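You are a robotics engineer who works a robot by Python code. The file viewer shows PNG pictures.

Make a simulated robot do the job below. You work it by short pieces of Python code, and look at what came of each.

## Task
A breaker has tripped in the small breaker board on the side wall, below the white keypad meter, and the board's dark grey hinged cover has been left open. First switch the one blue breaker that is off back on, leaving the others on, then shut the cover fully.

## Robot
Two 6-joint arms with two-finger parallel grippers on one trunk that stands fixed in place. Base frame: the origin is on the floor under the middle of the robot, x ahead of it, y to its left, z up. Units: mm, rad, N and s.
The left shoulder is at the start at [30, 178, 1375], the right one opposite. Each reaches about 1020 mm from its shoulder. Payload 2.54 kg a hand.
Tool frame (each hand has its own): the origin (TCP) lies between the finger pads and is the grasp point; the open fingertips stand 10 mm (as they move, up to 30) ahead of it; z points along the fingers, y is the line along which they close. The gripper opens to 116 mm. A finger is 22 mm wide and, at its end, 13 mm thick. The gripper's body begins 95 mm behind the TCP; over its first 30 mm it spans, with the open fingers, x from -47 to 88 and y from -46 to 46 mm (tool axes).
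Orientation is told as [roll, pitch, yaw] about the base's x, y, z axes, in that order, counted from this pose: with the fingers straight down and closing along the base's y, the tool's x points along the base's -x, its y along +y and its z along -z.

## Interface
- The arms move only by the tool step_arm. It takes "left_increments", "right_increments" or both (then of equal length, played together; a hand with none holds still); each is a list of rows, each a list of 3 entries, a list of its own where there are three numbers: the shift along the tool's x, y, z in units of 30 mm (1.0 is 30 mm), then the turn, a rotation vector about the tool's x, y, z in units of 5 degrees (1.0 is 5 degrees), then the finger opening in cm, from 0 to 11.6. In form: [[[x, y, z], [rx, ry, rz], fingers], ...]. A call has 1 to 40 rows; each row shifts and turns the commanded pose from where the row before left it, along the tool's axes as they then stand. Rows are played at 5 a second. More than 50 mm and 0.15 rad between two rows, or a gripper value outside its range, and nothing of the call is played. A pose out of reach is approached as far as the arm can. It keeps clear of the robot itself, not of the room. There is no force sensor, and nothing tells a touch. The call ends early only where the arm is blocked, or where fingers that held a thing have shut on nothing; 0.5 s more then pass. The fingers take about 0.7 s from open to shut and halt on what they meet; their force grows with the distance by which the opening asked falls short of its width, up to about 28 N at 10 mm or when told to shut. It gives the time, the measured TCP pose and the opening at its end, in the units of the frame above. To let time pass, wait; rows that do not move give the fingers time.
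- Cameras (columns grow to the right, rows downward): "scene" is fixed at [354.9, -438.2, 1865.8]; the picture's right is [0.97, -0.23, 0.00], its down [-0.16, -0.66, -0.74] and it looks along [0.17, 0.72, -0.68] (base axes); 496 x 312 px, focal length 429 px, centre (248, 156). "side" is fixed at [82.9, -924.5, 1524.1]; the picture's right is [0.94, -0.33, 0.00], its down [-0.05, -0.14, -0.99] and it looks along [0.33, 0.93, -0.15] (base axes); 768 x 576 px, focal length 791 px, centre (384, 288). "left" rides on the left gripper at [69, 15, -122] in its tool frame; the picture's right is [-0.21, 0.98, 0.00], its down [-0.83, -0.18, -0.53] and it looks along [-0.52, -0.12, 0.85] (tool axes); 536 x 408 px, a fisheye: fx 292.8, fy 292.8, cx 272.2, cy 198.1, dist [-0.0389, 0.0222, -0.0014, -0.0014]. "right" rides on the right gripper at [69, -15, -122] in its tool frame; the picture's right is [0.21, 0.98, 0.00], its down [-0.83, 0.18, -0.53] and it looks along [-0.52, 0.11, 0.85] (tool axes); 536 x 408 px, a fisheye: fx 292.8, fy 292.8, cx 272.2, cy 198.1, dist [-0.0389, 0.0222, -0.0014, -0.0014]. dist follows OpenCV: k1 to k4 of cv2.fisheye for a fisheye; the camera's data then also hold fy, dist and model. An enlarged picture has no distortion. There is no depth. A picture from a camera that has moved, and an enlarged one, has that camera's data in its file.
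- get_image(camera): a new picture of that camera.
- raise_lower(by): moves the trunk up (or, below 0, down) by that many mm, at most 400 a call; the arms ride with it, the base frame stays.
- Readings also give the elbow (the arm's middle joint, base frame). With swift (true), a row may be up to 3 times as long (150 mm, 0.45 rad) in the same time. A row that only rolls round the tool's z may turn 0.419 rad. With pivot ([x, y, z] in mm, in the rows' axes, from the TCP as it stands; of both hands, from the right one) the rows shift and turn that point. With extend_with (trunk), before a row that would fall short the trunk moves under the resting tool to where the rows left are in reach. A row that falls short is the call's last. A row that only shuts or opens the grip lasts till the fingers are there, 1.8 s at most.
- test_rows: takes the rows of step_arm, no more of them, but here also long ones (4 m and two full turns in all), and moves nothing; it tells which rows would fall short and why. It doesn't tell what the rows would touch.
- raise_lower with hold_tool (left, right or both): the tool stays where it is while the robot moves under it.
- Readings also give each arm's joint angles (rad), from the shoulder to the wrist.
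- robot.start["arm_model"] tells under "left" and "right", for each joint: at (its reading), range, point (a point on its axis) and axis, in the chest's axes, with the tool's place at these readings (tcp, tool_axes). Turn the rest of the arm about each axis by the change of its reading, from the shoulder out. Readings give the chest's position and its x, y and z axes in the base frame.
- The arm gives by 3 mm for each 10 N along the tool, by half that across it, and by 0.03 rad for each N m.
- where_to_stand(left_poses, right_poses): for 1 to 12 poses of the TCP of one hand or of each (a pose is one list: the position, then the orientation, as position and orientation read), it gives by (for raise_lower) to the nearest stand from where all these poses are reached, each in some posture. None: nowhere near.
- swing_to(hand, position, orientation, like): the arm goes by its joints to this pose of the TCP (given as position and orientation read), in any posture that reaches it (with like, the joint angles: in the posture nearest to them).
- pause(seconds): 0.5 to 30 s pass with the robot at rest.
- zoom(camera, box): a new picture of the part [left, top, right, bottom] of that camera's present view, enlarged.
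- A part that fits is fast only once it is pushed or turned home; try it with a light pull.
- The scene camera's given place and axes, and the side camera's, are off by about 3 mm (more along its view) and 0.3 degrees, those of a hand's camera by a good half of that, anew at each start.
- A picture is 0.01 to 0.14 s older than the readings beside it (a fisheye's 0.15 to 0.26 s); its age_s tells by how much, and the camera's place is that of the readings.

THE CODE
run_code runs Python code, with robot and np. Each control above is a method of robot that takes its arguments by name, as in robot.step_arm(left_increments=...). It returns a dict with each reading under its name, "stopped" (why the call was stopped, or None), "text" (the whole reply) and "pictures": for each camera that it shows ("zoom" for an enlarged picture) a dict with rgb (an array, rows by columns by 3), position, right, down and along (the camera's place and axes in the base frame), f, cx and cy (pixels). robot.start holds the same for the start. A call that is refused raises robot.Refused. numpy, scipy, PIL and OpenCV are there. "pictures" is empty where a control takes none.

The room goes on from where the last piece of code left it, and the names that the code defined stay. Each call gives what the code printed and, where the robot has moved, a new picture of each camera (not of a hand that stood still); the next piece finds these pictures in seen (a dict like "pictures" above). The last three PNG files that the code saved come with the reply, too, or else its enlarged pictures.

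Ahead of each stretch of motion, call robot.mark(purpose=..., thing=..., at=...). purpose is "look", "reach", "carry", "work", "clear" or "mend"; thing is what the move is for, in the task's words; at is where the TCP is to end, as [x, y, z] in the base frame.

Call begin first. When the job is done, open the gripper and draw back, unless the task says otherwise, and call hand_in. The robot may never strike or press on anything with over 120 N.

Request:
begin()

```text
The code runs in /workdir/runs/start0.
clock: 0.0
left_position: [382.5, 360.5, 1362.0]
left_orientation: [0.0, 0.002, 0.001]
left_finger_gap: 116.1
left_joint angles: [0.482, -0.033, 0.0, 1.943, 0.0, 1.569, -0.482]
left_elbow: [19.9, 172.2, 1729.5]
right_position: [595.3, -65.4, 1454.3]
right_orientation: [-0.002, 0.003, 0.0]
right_finger_gap: 116.0
right_joint angles: [-0.197, 0.422, 0.0, 1.555, -0.002, 1.569, 0.197]
right_elbow: [169.8, -150.1, 1697.2]
trunk travel left (down, up): [-423.0, 117.0]
chest position: [2.6, 0.2, 1373.9]
chest axes: [[1.0, 0.0, -0.0025], [0.0, 1.0, -0.0007], [0.0025, 0.0007, 1.0]]
at 0 s; pictures: scene, right, left, side
```

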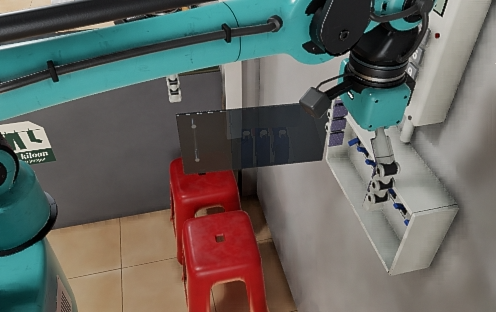

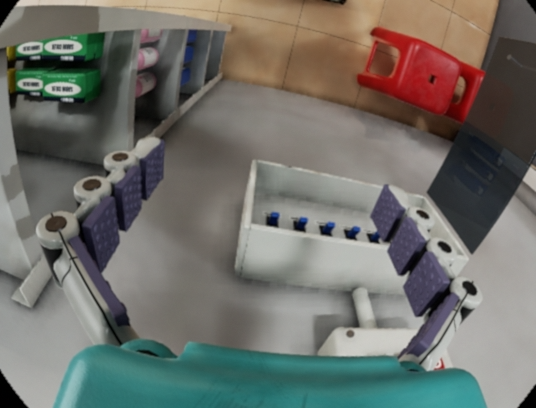

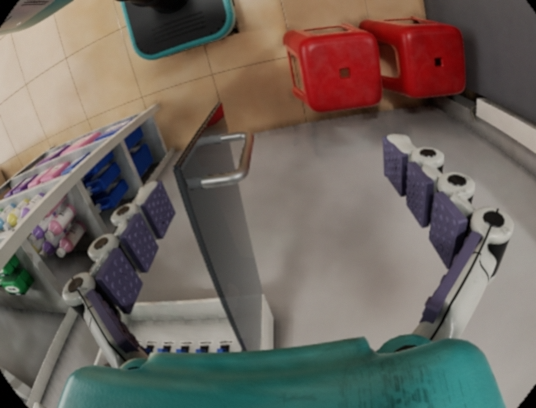

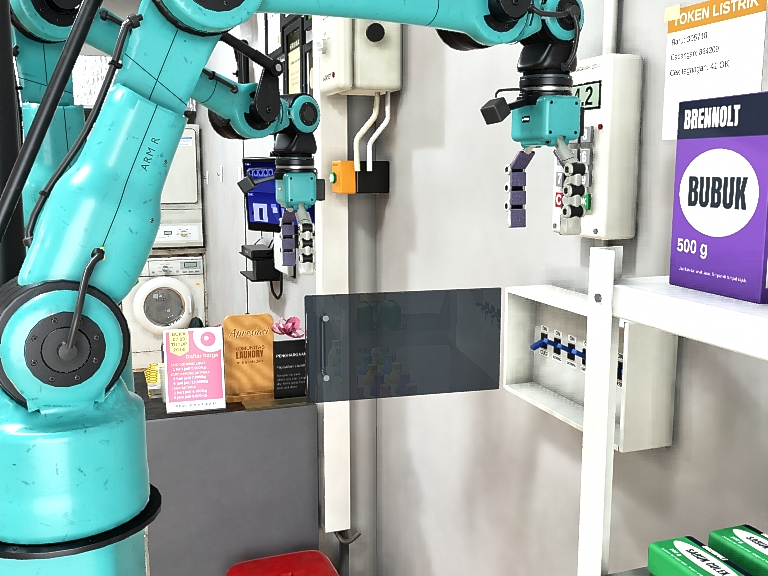

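```python
import json
print(robot.start['arm_model'])
from PIL import Image
def sv(p,name): Image.fromarray(p['rgb']).save(name)
z1=robot.zoom(camera='side',box=[490,260,690,470])['pictures']['zoom']; sv(z1,'a.png')
z2=robot.zoom(camera='scene',box=[310,90,470,290])['pictures']['zoom']; sv(z2,'b.png')
z3=robot.zoom(camera='right',box=[225,140,475,310])['pictures']['zoom']; sv(z3,'c.png')
for z in (z1,z2,z3): print({k:(v if k!='rgb' else v.shape) for k,v in z.items()})
for c,z in robot.start['pictures'].items(): print(c,{k:(v if k!='rgb' else v.shape) for k,v in z.items()})
```

```text
{'left': {'at': [0.48101, -0.03264, 0.0, 1.94273, 0.00052, 1.5694, -0.48101], 'range': [[-2.25147, 2.25147], [-0.90757, 1.46608], [0.0, 0.0], [0.48869, 2.9147], [-2.86234, 2.86234], [-2.00713, 2.00713], [-3.00197, 3.00197]], 'point': [[27.0, 177.3, -162.2], [26.6, 177.1, 1.5], [23.3, 175.5, 107.5], [15.5, 171.5, 354.9], [285.3, 312.3, 237.1], [374.0, 358.6, 237.3], [374.3, 358.7, 172.3]], 'axis': [[-0.0025, -0.0007, 1.0], [0.0, 0.0, 0.0], [0.0, 0.0, 0.0], [0.0, 0.0, 0.0], [-0.8865, -0.4628, -0.0025], [-0.4627, 0.8865, -0.0011], [-0.004, -0.0008, 1.0]], 'slides': [False, False, False, False, False, False, False], 'tcp': [375.0, 358.8, -7.7], 'tool_axes': [[-1.0, 0.0, -0.004], [0.0, 1.0, 0.0008], [0.004, 0.0008, -1.0]]}, 'right': {'at': [-0.19792, 0.42289, 0.0, 1.55596, -0.00122, 1.56975, 0.19775], 'range': [[-2.25147, 2.25147], [-0.90757, 1.46608], [0.0, 0.0], [0.48869, 2.9147], [-2.86234, 2.86234], [-2.00713, 2.00713], [-3.00197, 3.00197]], 'point': [[27.0, -179.0, -162.5], [26.6, -179.1, 1.3], [69.0, -170.6, 98.1], [168.1, -150.8, 324.1], [488.1, -86.6, 329.8], [586.1, -67.0, 330.0], [586.3, -67.0, 265.0]], 'axis': [[0.0025, 0.0007, -1.0], [0.0, 0.0, 0.0], [0.0, 0.0, 0.0], [0.0, 0.0, 0.0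], [0.9805, 0.1966, 0.0026], [-0.1966, 0.9805, -0.0009], [0.0037, -0.0002, -1.0]], 'slides': [False, False, False, False, False, False, False], 'tcp': [587.0, -67.0, 85.0], 'tool_axes': [[-1.0, -0.0002, -0.0037], [-0.0002, 1.0, -0.0002], [0.0037, -0.0002, -1.0]]}}
{'position': array([  82.9, -924.5, 1524.1]), 'right': array([ 0.9433, -0.3319,  0.    ]), 'down': array([-0.0498, -0.1414, -0.9887]), 'along': array([ 0.3282,  0.9326, -0.1499]), 'f': 2170.4, 'cx': -181.0, 'cy': 76.8, 'age_s': 0.117, 'rgb': (576, 768, 3)}
{'position': array([ 354.9, -438.2, 1865.8]), 'right': array([ 0.9727, -0.2319,  0.    ]), 'down': array([-0.1568, -0.658 , -0.7365]), 'along': array([ 0.1708,  0.7165, -0.6764]), 'f': 668.6, 'cx': 109.1, 'cy': 103.0, 'age_s': 0.113, 'rgb': (312, 496, 3)}
{'position': array([ 525.2,  -80.1, 1577.9]), 'right': array([-2.142e-01,  9.768e-01, -3.000e-04]), 'down': array([0.827 , 0.1815, 0.5322]), 'along': array([ 0.5199,  0.1137, -0.8467]), 'f': 495.3, 'cx': 85.2, 'cy': 204.7, 'age_s': 0.213, 'rgb': (536, 536, 3)}
scene {'position': array([ 354.9, -438.2, 1865.8]), 'right': array([ 0.9727, -0.2319,  0.    ]), 'down': array([-0.1568, -0.658 , -0.7365]), 'along': array([ 0.1708,  0.7165, -0.6764]), 'f': 428.6, 'cx': 248.0, 'cy': 156.0, 'age_s': 0.113, 'rgb': (312, 496, 3)}
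right {'position': array([ 525.2,  -80.1, 1577.9]), 'right': array([-2.142e-01,  9.768e-01, -3.000e-04]), 'down': array([0.827 , 0.1815, 0.5322]), 'along': array([ 0.5199,  0.1137, -0.8467]), 'f': 292.8, 'cx': 272.2, 'cy': 198.1, 'fy': 292.8, 'dist': array([-0.0389,  0.0222, -0.0014, -0.0014]), 'model': 'fisheye', 'age_s': 0.213, 'rgb': (408, 536, 3)}
left {'position': array([ 312.8,  374.8, 1487.3]), 'right': array([2.148e-01, 9.767e-01, 1.000e-04]), 'down': array([ 0.8274, -0.1819,  0.5314]), 'along': array([ 0.519 , -0.1141, -0.8471]), 'f': 292.8, 'cx': 272.2, 'cy': 198.1, 'fy': 292.8, 'dist': array([-0.0389,  0.0222, -0.0014, -0.0014]), 'model': 'fisheye', 'age_s': 0.222, 'rgb': (408, 536, 3)}
side {'position': array([  82.9, -924.5, 1524.1]), 'right': array([ 0.9433, -0.3319,  0.    ]), 'down': array([-0.0498, -0.1414, -0.9887]), 'along': array([ 0.3282,  0.9326, -0.1499]), 'f': 791.3, 'cx': 384.0, 'cy': 288.0, 'age_s': 0.117, 'rgb': (576, 768, 3)}
at 0 s; pictures: a.png, b.png, c.png
```

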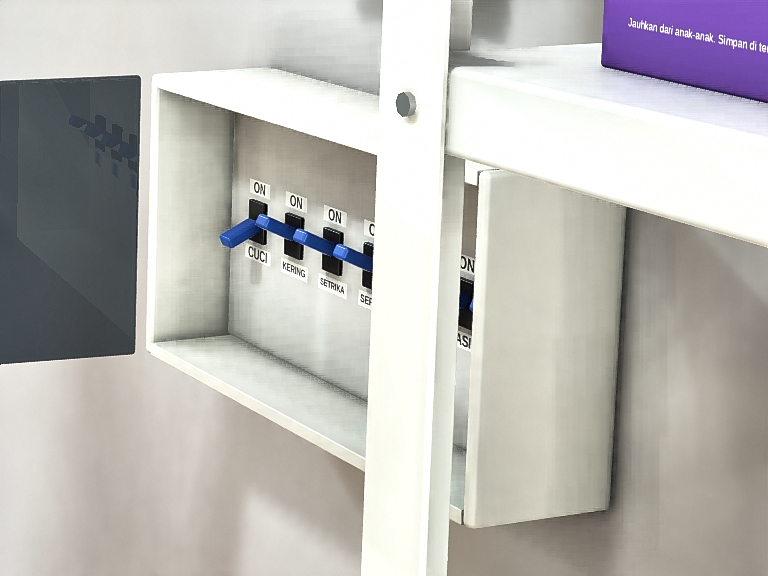

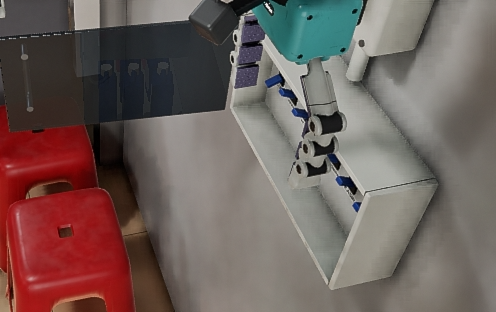

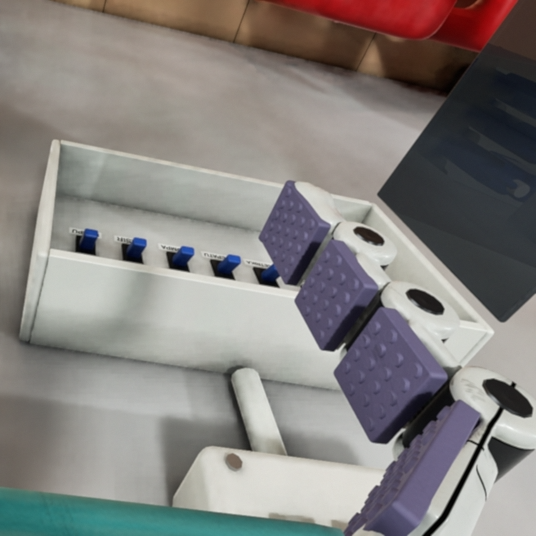

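```python
z4=robot.zoom(camera='side',box=[495,300,595,375])['pictures']['zoom']; sv(z4,'a.png')
z5=robot.zoom(camera='scene',box=[315,115,400,185])['pictures']['zoom']; 
Image.fromarray(z5['rgb']).resize((992,624),Image.LANCZOS).save('b.png')
z6=robot.zoom(camera='left',box=[100,200,300,400])['pictures']['zoom']; 
Image.fromarray(z6['rgb']).resize((1072,1072),Image.LANCZOS).save('c.png')
for z in (z4,z5,z6): print({k:(v if k!='rgb' else v.shape) for k,v in z.items()})
```

```text
{'position': array([  82.9, -924.5, 1524.1]), 'right': array([ 0.9433, -0.3319,  0.    ]), 'down': array([-0.0498, -0.1414, -0.9887]), 'along': array([ 0.3282,  0.9326, -0.1499]), 'f': 6077.0, 'cx': -852.5, 'cy': -92.2, 'age_s': 0.117, 'rgb': (576, 768, 3)}
{'position': array([ 354.9, -438.2, 1865.8]), 'right': array([ 0.9727, -0.2319,  0.    ]), 'down': array([-0.1568, -0.658 , -0.7365]), 'along': array([ 0.1708,  0.7165, -0.6764]), 'f': 1910.4, 'cx': -240.1, 'cy': 182.7, 'age_s': 0.113, 'rgb': (312, 496, 3)}
{'position': array([ 312.8,  374.8, 1487.3]), 'right': array([2.148e-01, 9.767e-01, 1.000e-04]), 'down': array([ 0.8274, -0.1819,  0.5314]), 'along': array([ 0.519 , -0.1141, -0.8471]), 'f': 535.9, 'cx': 466.8, 'cy': -3.6, 'age_s': 0.222, 'rgb': (536, 536, 3)}
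at 0 s; pictures: a.png, b.png, c.png
```

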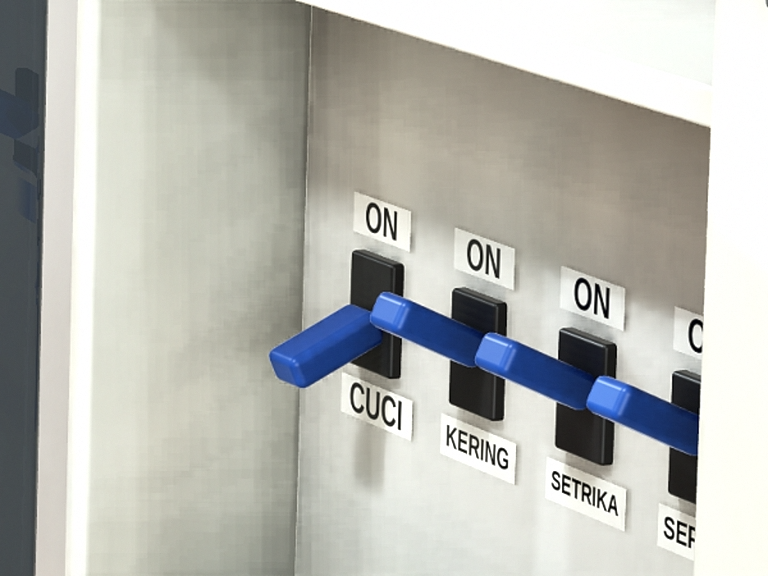

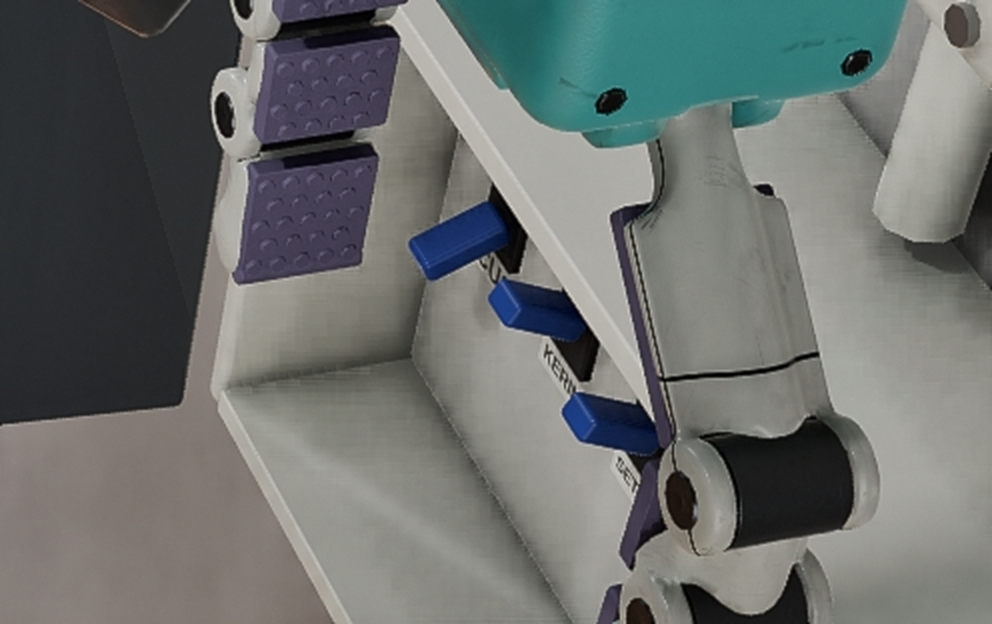

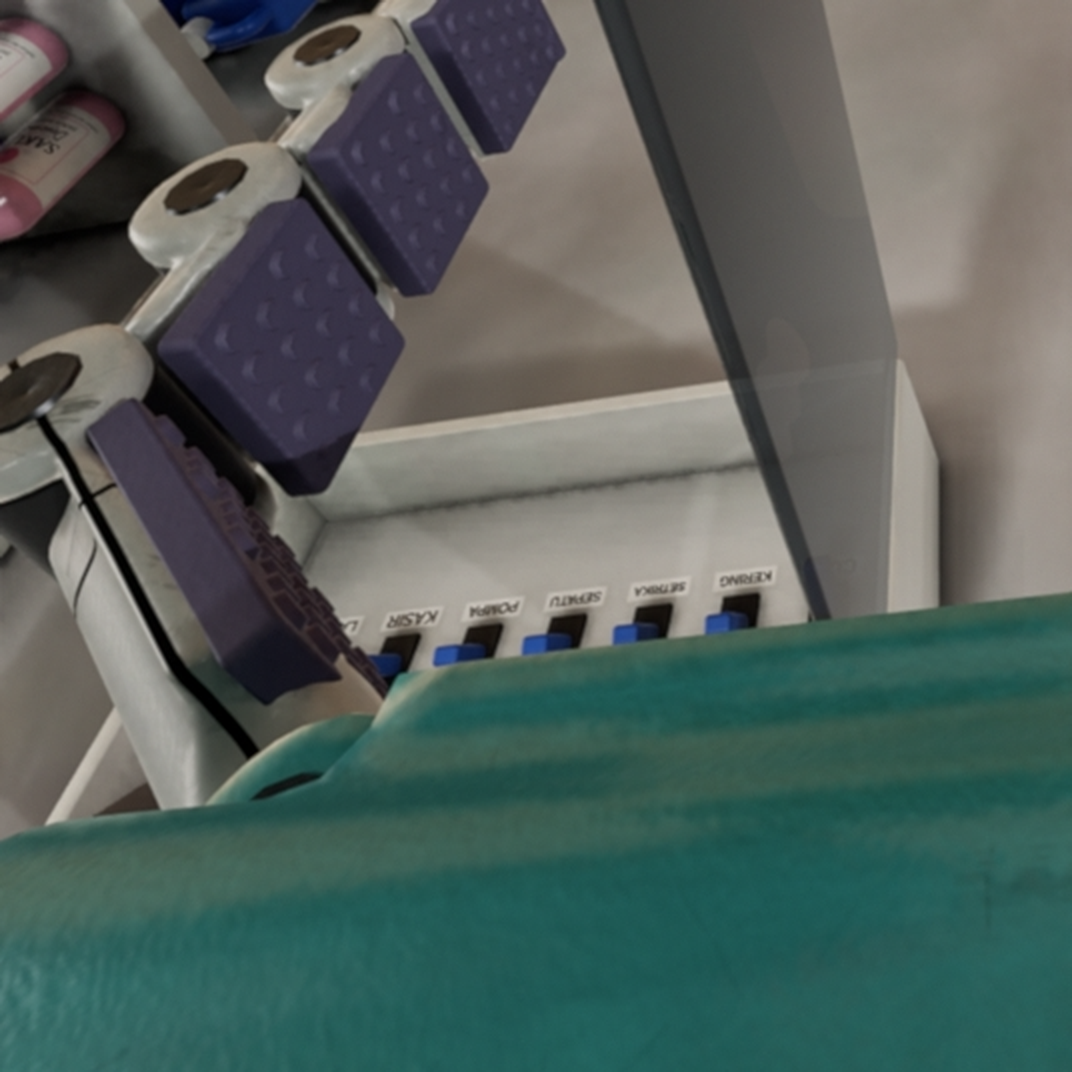

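```python
import cv2
def ray(p,u,v):
    if p.get('model')=='fisheye':
        K=np.array([[p['f'],0,p['cx']],[0,p['fy'],p['cy']],[0,0,1]])
        x,y=cv2.fisheye.undistortPoints(np.array([[[u,v]]],float),K,np.array(p['dist'],float))[0,0]
    else:
        x=(u-p['cx'])/p['f']; y=(v-p['cy'])/p['f']
    d=np.array(p['along'])+x*np.array(p['right'])+y*np.array(p['down'])
    return np.array(p['position'],float), d/np.linalg.norm(d)
def tri(*obs):
    A=np.zeros((3,3));b=np.zeros(3);rs=[]
    for p,u,v in obs:
        o,d=ray(p,u,v);M=np.eye(3)-np.outer(d,d);A+=M;b+=M@o;rs.append((o,M))
    X=np.linalg.solve(A,b)
    return X.round(1),[round(float(np.linalg.norm(M@(X-o))),1) for o,M in rs]
def proj(p,X):
    d=np.array(X,float)-p['position']; c=np.array([d@p['right'],d@p['down'],d@p['along']])
    if p.get('model')=='fisheye':
        K=np.array([[p['f'],0,p['cx']],[0,p['fy'],p['cy']],[0,0,1]])
        return cv2.fisheye.distortPoints(np.array([[c[:2]/c[2]]]),K,np.array(p['dist'],float))[0,0]
    return np.array([p['cx']+p['f']*c[0]/c[2],p['cy']+p['f']*c[1]/c[2]])
S=robot.start['pictures']
print('lever tip',tri((z4,286,367),(z5,421/2,261/2)))
print('lever2 tip',tri((z4,383,311),(z5,501/2,304/2)))
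print('lever3 tip',tri((z4,488,353),(z5,575/2,417/2),(z3,274,268)))
print('inner back bottom left corner',tri((z1,229,334),(z5,413/2,357/2)))
print('front bottom left',tri((z1,148,347),(z5,217/2,398/2),(z2,231,108),(z6,902/2,360/2)))
print('front bottom right',tri((z1,468,526),(z2,330,289),(z3,53,141)))
print('front top right',tri((z1,481,171),(z2,367,193),(z3,34,251)))
print('back bottom right',tri((z1,609,510),(z2,392,275)))
print('back top right',tri((z2,438,182),(z3,21,340)))
print('front top left',tri((z1,154,75),(z3,494,333)))
print('cover hinge bottom',tri((z1,135,352),(z5,182/2,403/2),(z3,378,193)))
print('cover hinge top',tri((z1,140,76),(z3,503,321)))
print('cover free top',tri((S['side'],305,295),(S['scene'],176,114),(S['left'],177,168)))
print('cover free bottom',tri((S['side'],308,402),(S['scene'],184,174),(S['left'],220,102)))
z7=robot.zoom(camera='side',box=[285,280,425,415])['pictures']['zoom']; sv(z7,'a.png')
z8=robot.zoom(camera='scene',box=[155,100,265,185])['pictures']['zoom']; 
Image.fromarray(z8['rgb']).resize((992,624),Image.LANCZOS).save('b.png')
z9=robot.zoom(camera='left',box=[150,85,280,215])['pictures']['zoom']; sv(z9,'c.png')
```

```text
lever tip (array([ 752. ,  226.3, 1223.6]), [1.5, 1.5])
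lever2 tip (array([ 751.3,  185. , 1244.8]), [1.2, 1.2])
lever3 tip (array([ 751.4,  138.6, 1247.2]), [2.1, 3.9, 5.2])
inner back bottom left corner (array([ 777.4,  262.4, 1152.8]), [1.6, 1.6])
front bottom left (array([ 722.2,  268.4, 1145.9]), [2.7, 1.5, 0.9, 1.0])
front bottom right (array([ 723.6,  -66.3, 1146.4]), [0.8, 2.6, 3.1])
front top right (array([ 719.6,  -68. , 1326.3]), [2.3, 3.7, 2.9])
back bottom right (array([ 808.5,  -63.6, 1142.7]), [1.0, 1.0])
back top right (array([ 801.1,  -67.2, 1326.8]), [0.7, 0.7])
front top left (array([ 725.3,  268.8, 1322.3]), [0.9, 0.9])
cover hinge bottom (array([ 712.2,  265.4, 1146.4]), [1.3, 2.2, 0.9])
cover hinge top (array([ 713.7,  266.8, 1322.5]), [0.2, 0.2])
cover free top (array([ 377.2,  297.3, 1323.4]), [1.6, 1.9, 0.4])
cover free bottom (array([ 377.1,  296.7, 1146.4]), [3.8, 3.0, 0.9])
at 0 s; pictures: a.png, b.png, c.png
```

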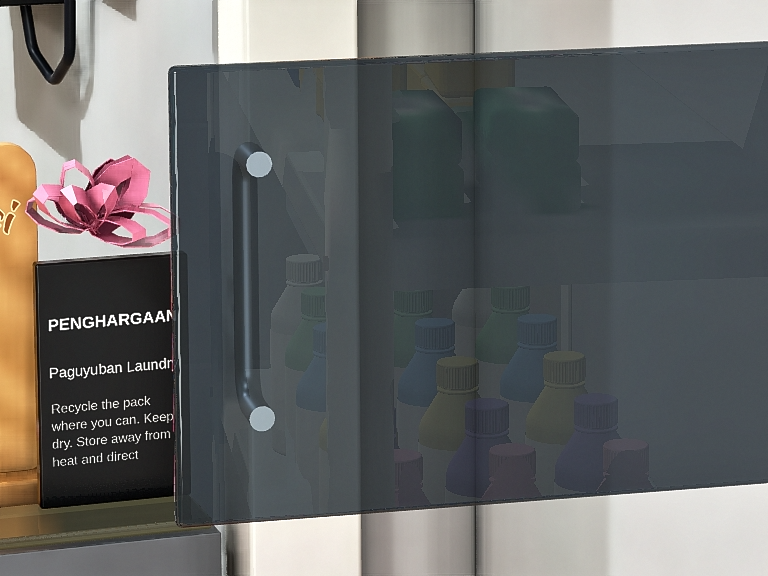

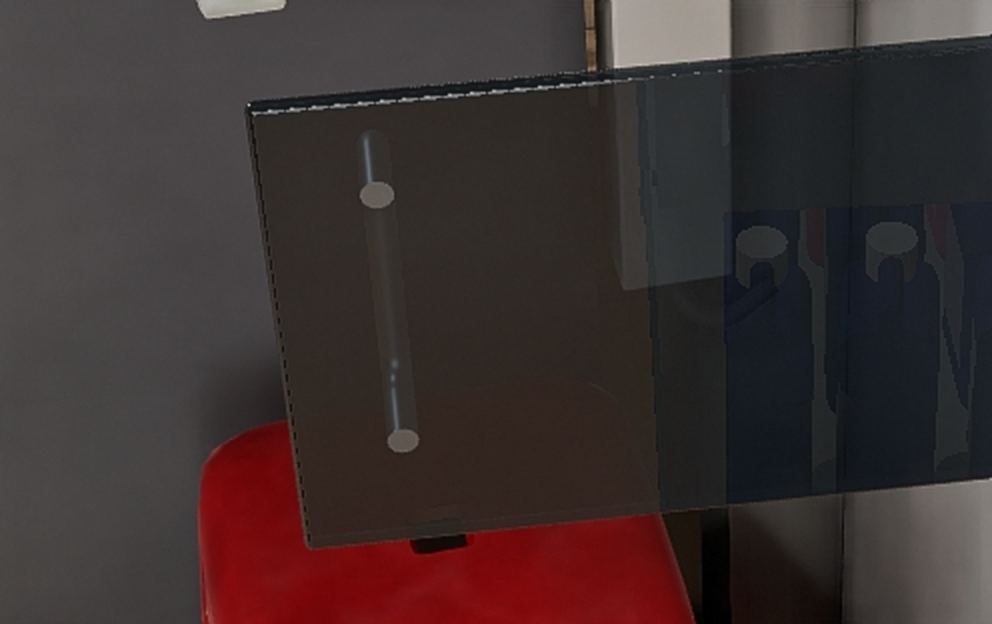

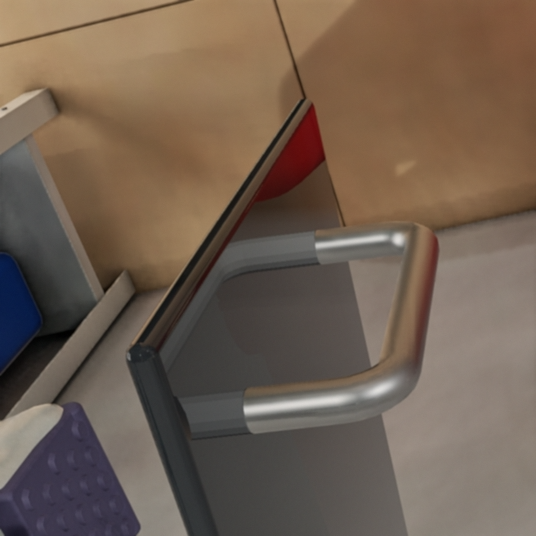

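```python
from scipy.spatial.transform import Rotation as Rot, Slerp
R0=np.diag([-1.,1,-1])
def RfromO(o): return Rot.from_euler('xyz',o).as_matrix()@R0
def OfromR(R): return Rot.from_matrix(R@R0.T).as_euler('xyz')
def rows_from(p0,R_0,poses,grips):
    rows=[];p=np.array(p0,float);R=R_0
    for (q,Q),g in zip(poses,grips):
        d=R.T@(np.array(q)-p)/30; r=Rot.from_matrix(R.T@Q).as_rotvec()/np.radians(5)
        rows.append([d.tolist(),r.tolist(),float(g)]);p=np.array(q,float);R=Q
    return rows
def ease(n): 
    t=np.arange(1,n+1)/n; return t*t*(3-2*t)
def line(p0,Ra,p1,Rb,n):
    s=ease(n);sl=Slerp([0,1],Rot.from_matrix([Ra,Rb]))
    return [(np.array(p0)+(np.array(p1)-np.array(p0))*a,sl(min(a,1)).as_matrix()) for a in s]
print('shelf post top',tri((S['side'],603,248),(S['right'],22,297)))
print('meter front bottom right corner',tri((S['side'],606,239),(z2,368,55),(z3,203,448)))
print('handle foot top',tri((z7,259,164),(z8,376/2,194/2)))
print('handle foot bot',tri((z7,262,419),(z8,403/2,440/2)))
print('handle bar top',tri((z7,245,160),(z9,402,385)))
print('block1 top front right',tri((z4,393,265),(z5,516/2,215/2)))
print('block1 bottom front right',tri((z4,391,378),(z5,508/2,273/2)))
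print('block2 bottom front right',tri((z4,493,421),(z5,580/2,380/2)))
st=robot.start
pR=np.array(st['right_position']);RR=RfromO(st['right_orientation'])
Rw=RfromO([0,np.radians(-78),np.radians(15)])
print(Rw.round(3))
tip_in=np.array([760,226,1200.])
pre=tip_in-Rw[:,2]*(30+55)
print(pre)
P=line(pR,RR,pre,Rw,16)
g=np.clip(np.linspace(11.6,-4,16),0,11.6)
rows1=rows_from(pR,RR,P,g)
print(robot.test_rows(right_increments=rows1)['text'])
```

```text
shelf post top (array([ 626.4, -174.3, 1478.2]), [46.4, 46.4])
meter front bottom right corner (array([ 753.2,   35. , 1424.7]), [3.2, 4.6, 1.6])
handle foot top (array([ 410.8,  297.2, 1283.5]), [1.8, 1.8])
handle foot bot (array([ 410.8,  297.5, 1183.6]), [1.9, 1.9])
handle bar top (array([ 415.1,  328.9, 1278.3]), [0.5, 0.5])
block1 top front right (array([ 767.6,  210.8, 1248.5]), [2.5, 2.5])
block1 bottom front right (array([ 773.8,  219.3, 1221. ]), [1.9, 1.9])
block2 bottom front right (array([ 774.6,  178.3, 1220.4]), [1.7, 1.7])
[[-0.201 -0.259  0.945]
 [-0.054  0.966  0.253]
 [-0.978  0.    -0.208]]
[ 679.69046749  204.48112562 1217.67249372]
every row is in reach
at 0 s; pictures: scene, side
```

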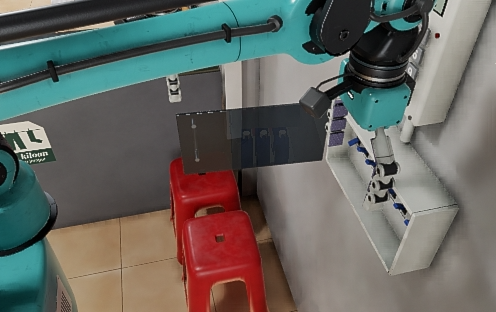

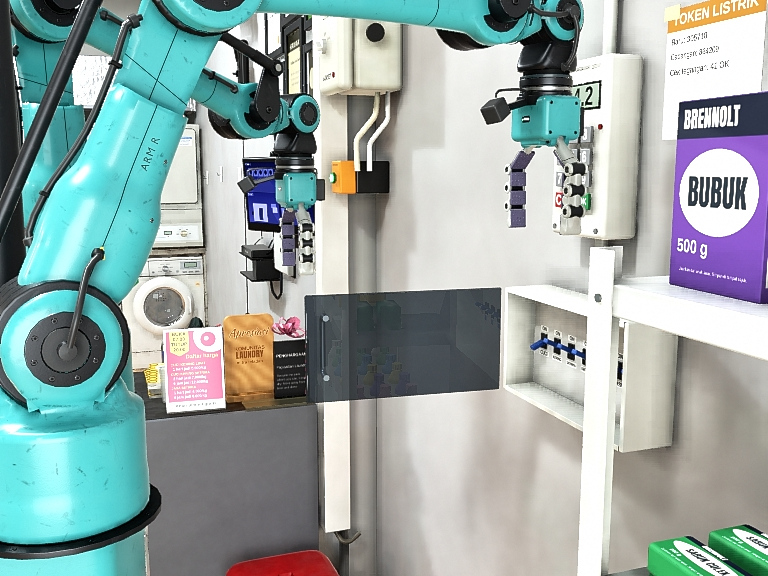

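```python
pre=np.array([680,204.5,1214.])
P=line(pR,RR,pre,Rw,16)
rows1=rows_from(pR,RR,P,g)
robot.mark(purpose='reach',thing='blue breaker that is off',at=pre.tolist())
r=robot.step_arm(right_increments=rows1)
print(r['text'])
```

```text
clock: 4.6
left_position: [382.7, 361.9, 1363.2]
left_orientation: [-0.001, 0.002, 0.001]
left_finger_gap: 116.1
left_joint angles: [0.48, -0.033, 0.0, 1.941, 0.0, 1.571, -0.48]
left_elbow: [19.9, 172.2, 1729.5]
right_position: [678.0, 206.5, 1216.6]
right_orientation: [-0.002, -1.361, 0.263]
right_finger_gap: 0.2
right_joint angles: [-0.658, 0.986, 0.0, 2.74, -1.072, 0.445, 1.115]
right_elbow: [260.0, 3.7, 1572.8]
right joints allow a turn about the tool's z of: [1.92, -4.014]
trunk travel left (down, up): [-423.0, 117.0]
chest position: [1.9, 2.5, 1373.8]
chest axes: [[1.0, 0.0, -0.0024], [0.0, 1.0, -0.0015], [0.0024, 0.0015, 1.0]]
at 5 s; pictures: scene, right, side
```

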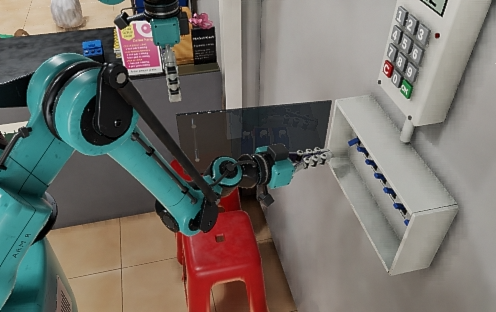

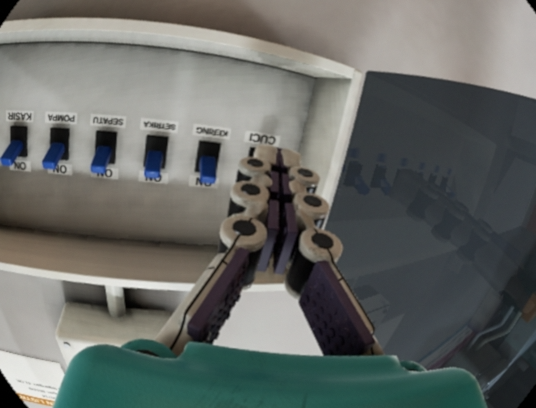

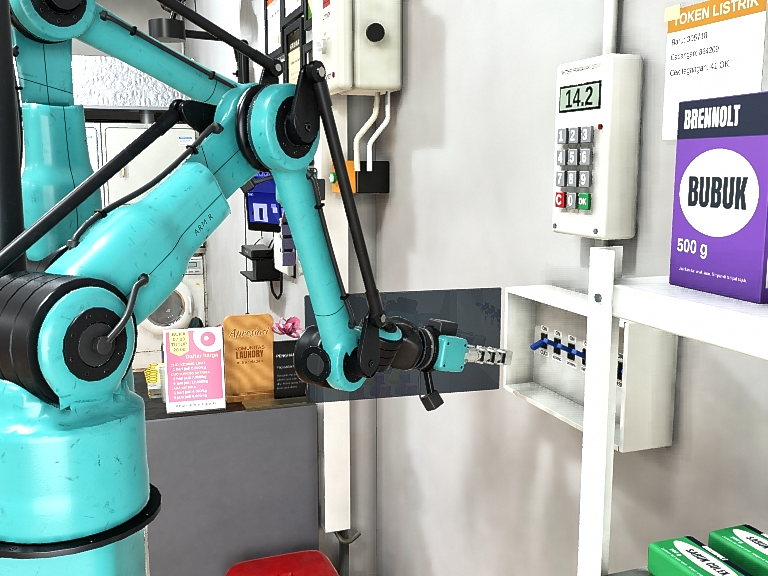

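```python
y1=robot.zoom(camera='side',box=[470,310,570,385])['pictures']['zoom']; sv(y1,'a.png')
y2=robot.zoom(camera='scene',box=[295,122,385,180])['pictures']['zoom']; 
Image.fromarray(y2['rgb']).resize((992,624),Image.LANCZOS).save('b.png')
y3=robot.zoom(camera='right',box=[180,55,380,235])['pictures']['zoom']; 
Image.fromarray(y3['rgb']).resize((1072,1072),Image.LANCZOS).save('c.png')
```

```text
at 5 s; pictures: a.png, b.png, c.png
```

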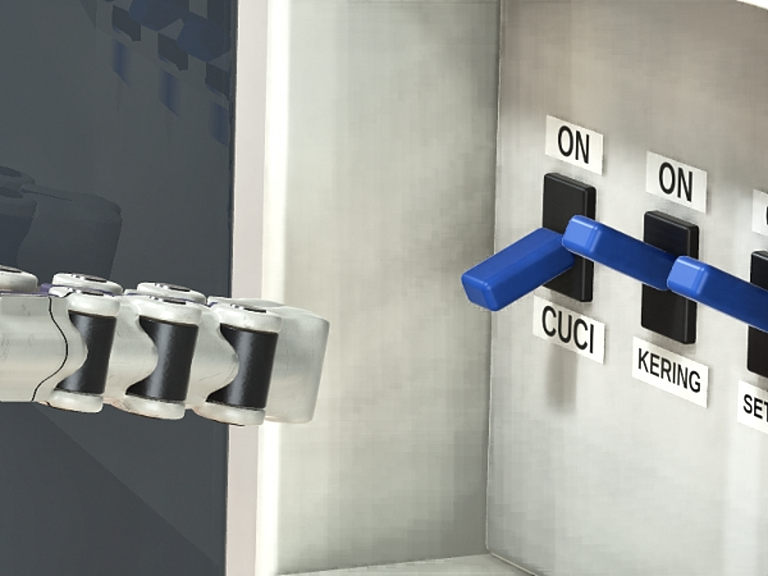

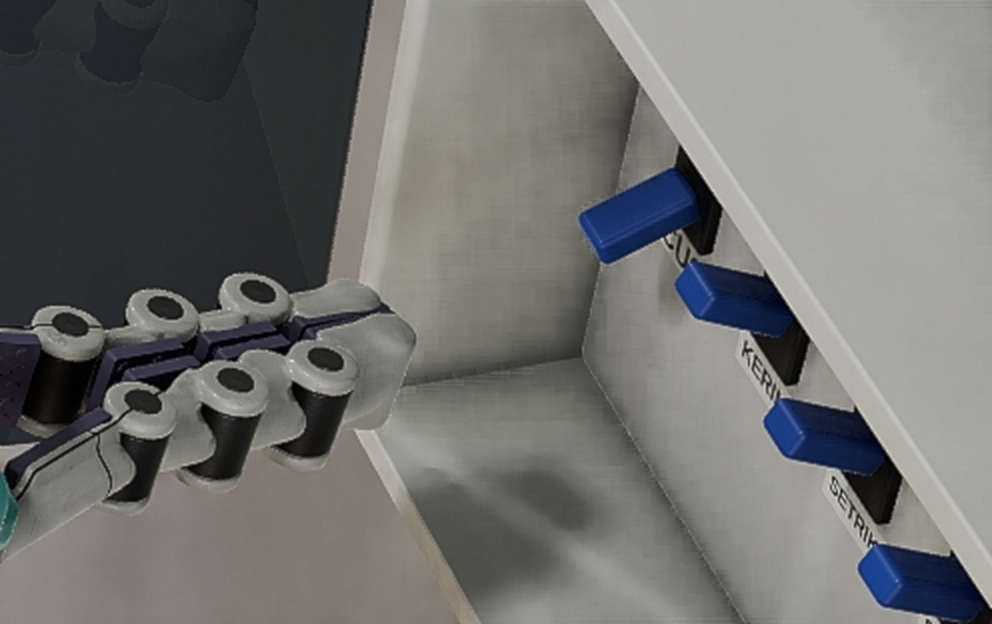

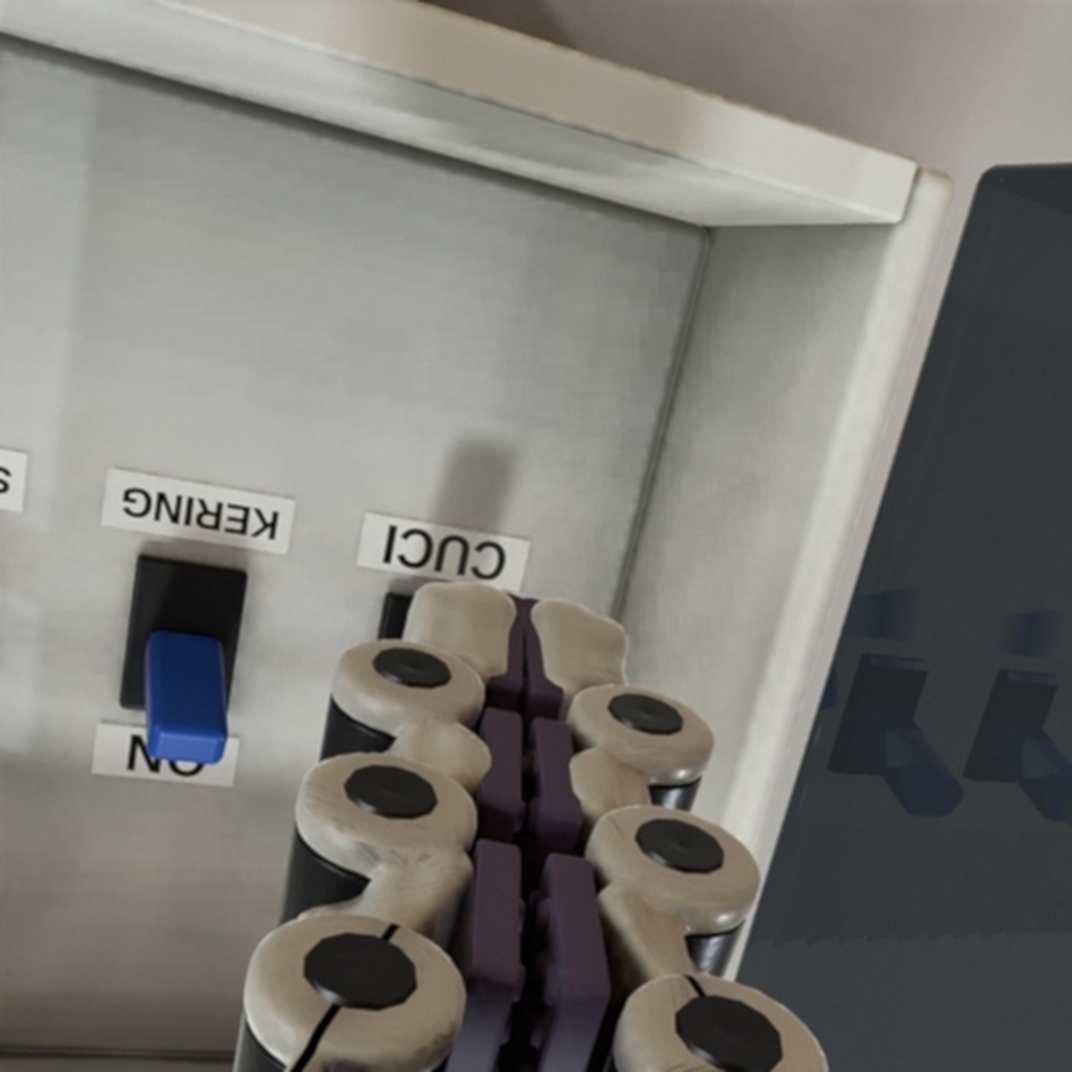

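```python
pR=np.array(r['right_position']);RR=RfromO(r['right_orientation'])
def loc(X): return (RR.T@(X-pR)).round(1)
for n,o in {'tip top seam':((y1,298,308),(y2,389/2,308/2)),'knuckle near':((y1,254,311),(y2,323/2,359/2)),'knuckle far':((y1,224,301),(y2,258/2,291/2)),
            'knuckle2 near':((y1,175,298),(y2,235/2,380/2)),'knuckle2 far':((y1,163,286),(y2,165/2,307/2)),
            'lever tip':((y1,478,290),(y2,594/2,240/2))}.items():
    X,e=tri(*o);print(n,X,e,loc(X))
print('lever2 tip',tri((y1,575,234),(y2,690/2,291/2)),tri((y1,575,234),(y2,690/2,291/2),(y3,186/2,745/2)),tri((y1,575,234),(y3,186/2,745/2)),tri((y2,690/2,291/2),(y3,186/2,745/2)))
print('corner',tri((y1,486,551),(y2,583/2,356/2)),tri((y1,486,551),(y2,583/2,356/2),(y3,708/2,229/2)))
print('block2 bottom front right',tri((y1,685,344),(y2,789/2,385/2)),tri((y1,685,344),(y2,789/2,385/2),(y3,139/2,558/2)))
# tip seam from hand camera: intersect with tool x=+10 plane
o,d=ray(y3,526/2,598/2);o=RR.T@(o-pR);d=RR.T@d
for xx in (9,10,11): print(o+d*(xx-o[0])/d[0])
def onx(p,u,v,x):
    o,d=ray(p,u,v);return (o+d*(x-o[0])/d[0]).round(1)
print('CUCI label',onx(y3,443/2,552/2,778),'KERING',onx(y3,199/2,511/2,778))
```

```text
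tip top seam [ 700.2  212.8 1226.6] [1.6, 1.6] [-14.6   0.4  20.5]
knuckle near [ 679.6  196.  1231.3] [2.5, 2.5] [-14.1 -10.6  -4.2]
knuckle far [ 679.   218.5 1229.2] [7.1, 7.1] [-13.2  11.3   1.3]
knuckle2 near [ 656.8  187.9 1237.7] [2.3, 2.3] [-15.4 -12.5 -29.1]
knuckle2 far [ 656.9  209.1 1236.6] [9.4, 9.4] [-15.5   7.9 -23.4]
lever tip [ 751.9  226.1 1223.7] [1.4, 1.4] [-22.9  -0.1  73.3]
lever2 tip (array([ 751.4,  185.2, 1244.8]), [1.3, 1.3]) (array([ 752.2,  185.5, 1243.6]), [1.3, 1.8, 1.9]) (array([ 753.6,  185.2, 1243.5]), [1.2, 1.2]) (array([ 751.5,  185.6, 1242.8]), [1.6, 1.6])
corner (array([ 777. ,  262.3, 1152.9]), [1.5, 1.5]) (array([ 777.3,  261.9, 1151.9]), [1.5, 2.1, 1.9])
block2 bottom front right (array([ 774.6,  177.7, 1220.6]), [1.3, 1.3]) (array([ 774.6,  177. , 1220.1]), [1.2, 1.8, 1.5])
[ 9.          1.03185532 26.97235845]
[10.          0.73618353 24.46516726]
[11.          0.44051174 21.95797606]
CUCI label [ 778.   226.8 1210.6] KERING [ 778.   184.8 1210.5]
at 5 s; pictures: none, as the robot has not moved
```

```python
p_in=pR+RR[:,2]*65.5+np.array([0,-1.5,0])
p_up=p_in+np.array([0,0,21.5])
ra=rows_from(pR,RR,line(pR,RR,p_in,RR,5),[0]*5)
rb=rows_from(p_in,RR,line(p_in,RR,p_up,RR,5),[0]*5)
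print(robot.test_rows(right_increments=ra+rb)['text'])
robot.mark(purpose='work',thing='blue breaker that is off',at=p_up.tolist())
r=robot.step_arm(right_increments=ra+rb)
print(r['text'],p_up)
y1=robot.zoom(camera='side',box=[490,305,590,380])['pictures']['zoom']; sv(y1,'a.png')
y2=robot.zoom(camera='scene',box=[305,122,395,180])['pictures']['zoom']; 
Image.fromarray(y2['rgb']).resize((992,624),Image.LANCZOS).save('b.png')
```

```text
every row is in reach
clock: 7.0
left_position: [382.8, 361.9, 1363.1]
left_orientation: [-0.001, 0.002, 0.001]
left_finger_gap: 116.1
left_joint angles: [0.48, -0.033, 0.0, 1.941, 0.0, 1.571, -0.48]
left_elbow: [19.9, 172.2, 1729.5]
right_position: [739.4, 219.3, 1224.7]
right_orientation: [-0.002, -1.36, 0.261]
right_finger_gap: 0.2
right_joint angles: [-0.613, 1.038, 0.0, 2.573, -1.019, 0.407, 1.058]
right_elbow: [280.0, -3.9, 1557.6]
right joints allow a turn about the tool's z of: [1.92, -4.014]
trunk travel left (down, up): [-423.0, 117.0]
chest position: [2.2, 2.5, 1373.8]
chest axes: [[1.0, 0.0, -0.0026], [0.0, 1.0, -0.0015], [0.0026, 0.0015, 1.0]] [ 739.89486494  221.52868699 1224.45895164]
at 7 s; pictures: scene, right, side, a.png, b.png
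```

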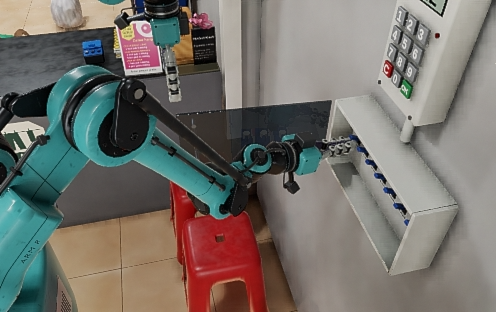

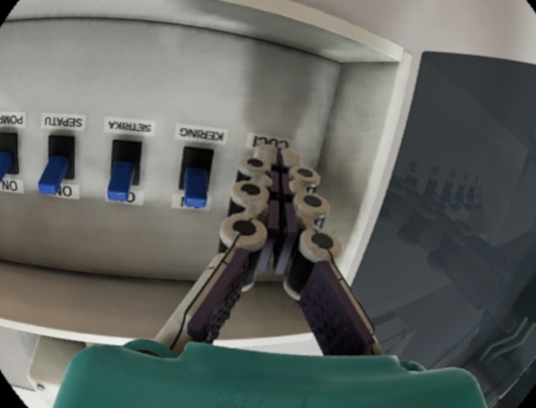

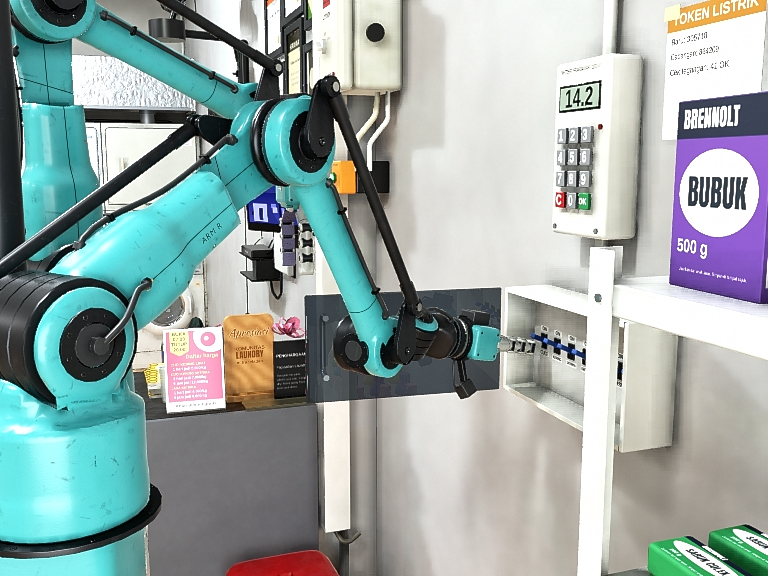

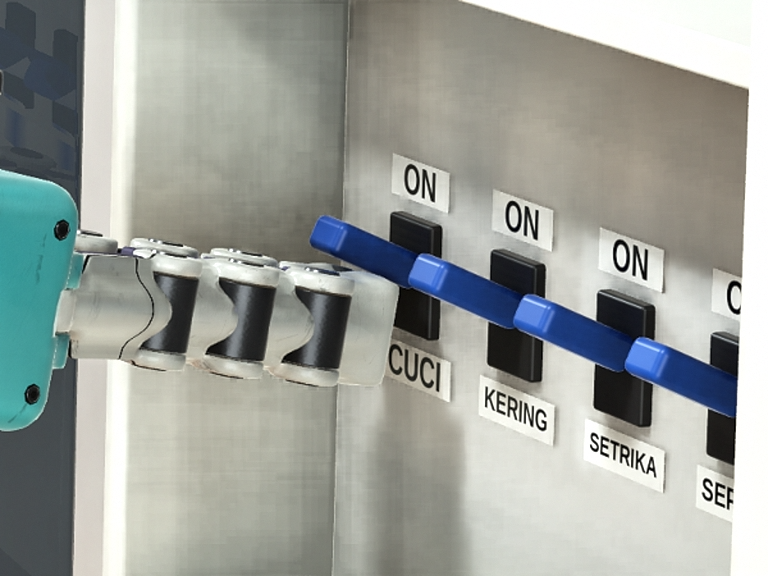

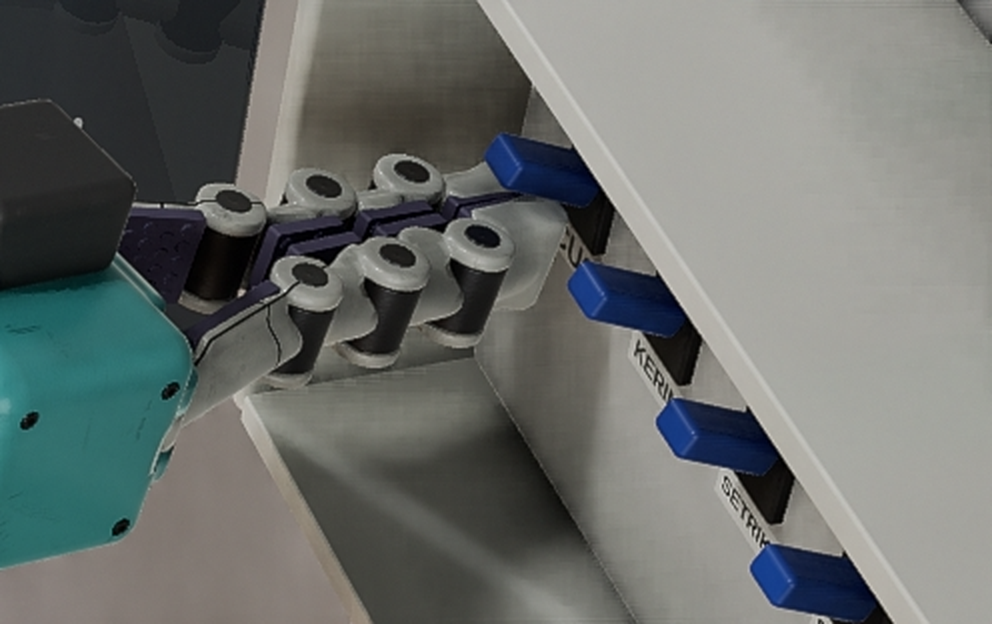

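```python
print('lever1',tri((y1,322,233),(y2,499/2,161/2)),'lever2',tri((y1,421,272),(y2,583/2,291/2)))
for x in (780,800): print('shelf back post',onx(S['right'],22,297,x))
for x in (450,500,550): print('shelf front post',onx(S['side'],603,248,x))
print('shelf foot',tri((S['left'],160,107),(S['right'],231,25)),tri((S['left'],175,150),(S['right'],222,77)))
pR=np.array(r['right_position']);RR=RfromO(r['right_orientation'])
pL=np.array(r['left_position']);RL=RfromO(r['left_orientation'])
H=np.array([715.,269.]);rad=238.;zc=1255.;off=3.
def push_pose(thd,gap=0.):
    th=np.radians(thd);u=np.array([-np.sin(th),-np.cos(th)]);n=np.array([np.cos(th),-np.sin(th)])
    c=np.r_[H+rad*u-(off+gap)*n,zc]
    a=thd/95.
    R=RfromO([0,-np.radians(55-10*a),np.radians(-8-62*a)])
    return c-R@np.array([-11,0,21.]),R
def bez(ps,t):
    ps=[np.array(p,float) for p in ps]
    while len(ps)>1: ps=[a+(b-a)*t for a,b in zip(ps,ps[1:])]
    return ps[0]
N=20;s=ease(N)
pRe=np.array([420,-170,1320.]);RRe=RfromO([0,np.radians(-20),0])
slR=Slerp([0,1],Rot.from_matrix([RR,RRe]))
PR=[(bez([pR,pR+np.array([-190,-51,-8]),pRe],a),slR(np.clip((a-0.12)/0.88,0,1)).as_matrix()) for a in s]
gR=np.clip((s-0.4)/0.5,0,1)*11.6
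pLe,RLe=push_pose(95,22)
slL=Slerp([0,1],Rot.from_matrix([RL,RLe]))
PL=[(bez([pL,[465,385,1355],pLe],a),slL(min(a,1)).as_matrix()) for a in s]
gL=np.clip(np.linspace(10.5,-14,N),0,11.6)
rowsR=rows_from(pR,RR,PR,gR);rowsL=rows_from(pL,RL,PL,gL)
print(pLe,push_pose(0)[0])
print(max(np.linalg.norm(a[0])*30 for a in rowsR),max(np.linalg.norm(a[1])*5 for a in rowsR+rowsL))
print(robot.test_rows(right_increments=rowsR,left_increments=rowsL)['text'])
PP=[push_pose(t) for t in np.linspace(95,-1,18)]
print(robot.test_rows(right_increments=rowsR+[[[0,0,0],[0,0,0],11.6]]*18,left_increments=rowsL+rows_from(pLe,RLe,PP,[0]*18))['text'])
for (p,R),(q,Q) in zip(PR,PL): print(p.round(),(p-245*R[:,2]).round(),q.round())
```

```text
lever1 (array([ 751.3,  227. , 1245. ]), [1.3, 1.3]) lever2 (array([ 751.4,  185.1, 1244.9]), [1.2, 1.2])
shelf back post [ 780.  -298.2 1455. ]
shelf back post [ 800.  -315.3 1445.4]
shelf front post [ 450.  -398.5 1462.1]
shelf front post [ 500.  -326.9 1453.7]
shelf front post [ 550.  -255.3 1445.2]
shelf foot (array([ 515.1, -298.5,    1.5]), [7.9, 7.9]) (array([ 797.8, -300.1,  -11. ]), [5.8, 5.8])
[ 472.34552302  335.91075101 1262.07106781] [ 688.7172789    34.27217306 1258.03443268]
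41.64337320089221 6.10833302944364
every row is in reach
every row is in reach
[ 737.  219. 1225.] [ 505.  157. 1276.] [ 384.  362. 1363.]
[ 729.  216. 1224.] [ 497.  155. 1276.] [ 387.  363. 1363.]
[ 717.  212. 1224.] [ 485.  151. 1275.] [ 393.  364. 1362.]
[ 701.  206. 1224.] [ 469.  144. 1276.] [ 399.  366. 1360.]
[ 682.  196. 1225.] [ 452.  138. 1286.] [ 407.  367. 1358.]
[ 660.  184. 1226.] [ 434.  129. 1304.] [ 415.  369. 1356.]
[ 637.  168. 1229.] [ 417.  118. 1324.] [ 423.  369. 1352.]
[ 613.  148. 1233.] [ 400.  103. 1345.] [ 431.  369. 1347.]
[ 589.  124. 1238.] [ 385.   85. 1368.] [ 439.  368. 1341.]
[ 565.   96. 1245.] [ 372.   63. 1392.] [ 446.  367. 1334.]
[ 541.   66. 1252.] [ 361.   38. 1416.] [ 453.  365. 1326.]
[ 519.   33. 1261.] [ 353.   10. 1440.] [ 458.  362. 1317.]
[ 498.   -2. 1271.] [ 346.  -20. 1462.] [ 462.  358. 1308.]
[ 479.  -37. 1281.] [ 342.  -51. 1483.] [ 466.  354. 1298.]
[ 462.  -71. 1290.] [ 339.  -81. 1502.] [ 468.  349. 1289.]
[ 448. -103. 1300.] [ 337. -109. 1518.] [ 470.  345. 1280.]
[ 436. -130. 1308.] [ 336. -134. 1532.] [ 471.  342. 1273.]
[ 427. -151. 1314.] [ 336. -153. 1542.] [ 472.  339. 1267.]
[ 422. -165. 1319.] [ 336. -166. 1548.] [ 472.  337. 1263.]
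[ 420. -170. 1320.] [ 336. -170. 1550.] [ 472.  336. 1262.]
at 7 s; pictures: scene, side
```

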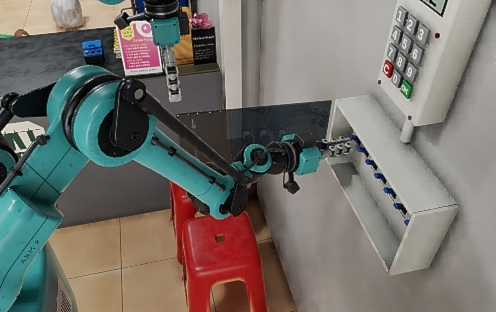

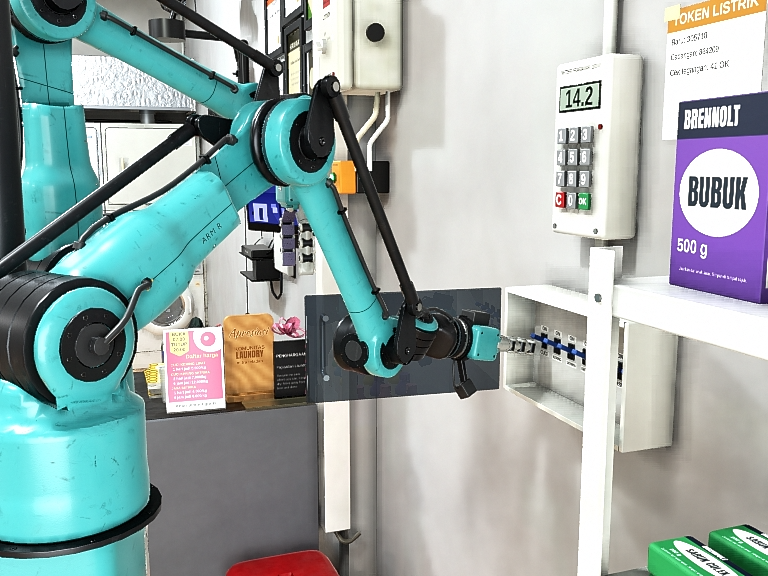

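```python
robot.mark(purpose='reach',thing='dark grey hinged cover',at=pLe.tolist())
r=robot.step_arm(right_increments=rowsR,left_increments=rowsL)
print(r['text'])
y1=robot.zoom(camera='side',box=[480,275,680,460])['pictures']['zoom']; sv(y1,'a.png')
y2=robot.zoom(camera='scene',box=[310,120,450,240])['pictures']['zoom']; 
Image.fromarray(y2['rgb']).resize((992,624),Image.LANCZOS).save('b.png')
```

```text
clock: 12.6
left_position: [470.4, 332.3, 1263.4]
left_orientation: [0.001, -0.786, -1.227]
left_finger_gap: 0.1
left_joint angles: [0.696, 0.518, 0.0, 2.41, 0.754, 1.813, -1.826]
left_elbow: [161.8, 292.4, 1683.8]
right_position: [420.7, -172.2, 1319.2]
right_orientation: [0.005, -0.349, 0.005]
right_finger_gap: 116.0
right_joint angles: [-0.014, -0.209, 0.0, 2.121, 0.002, 1.22, 0.009]
right_elbow: [-43.9, -180.7, 1722.2]
left joints allow a turn about the tool's z of: [1.047, -4.712]
right joints allow a turn about the tool's z of: [2.967, -2.967]
trunk travel left (down, up): [-423.0, 117.0]
chest position: [3.0, 1.4, 1374.9]
chest axes: [[1.0, 0.0, -0.0019], [0.0, 1.0, -0.0008], [0.0019, 0.0008, 1.0]]
at 13 s; pictures: scene, right, left, side, a.png, b.png
```

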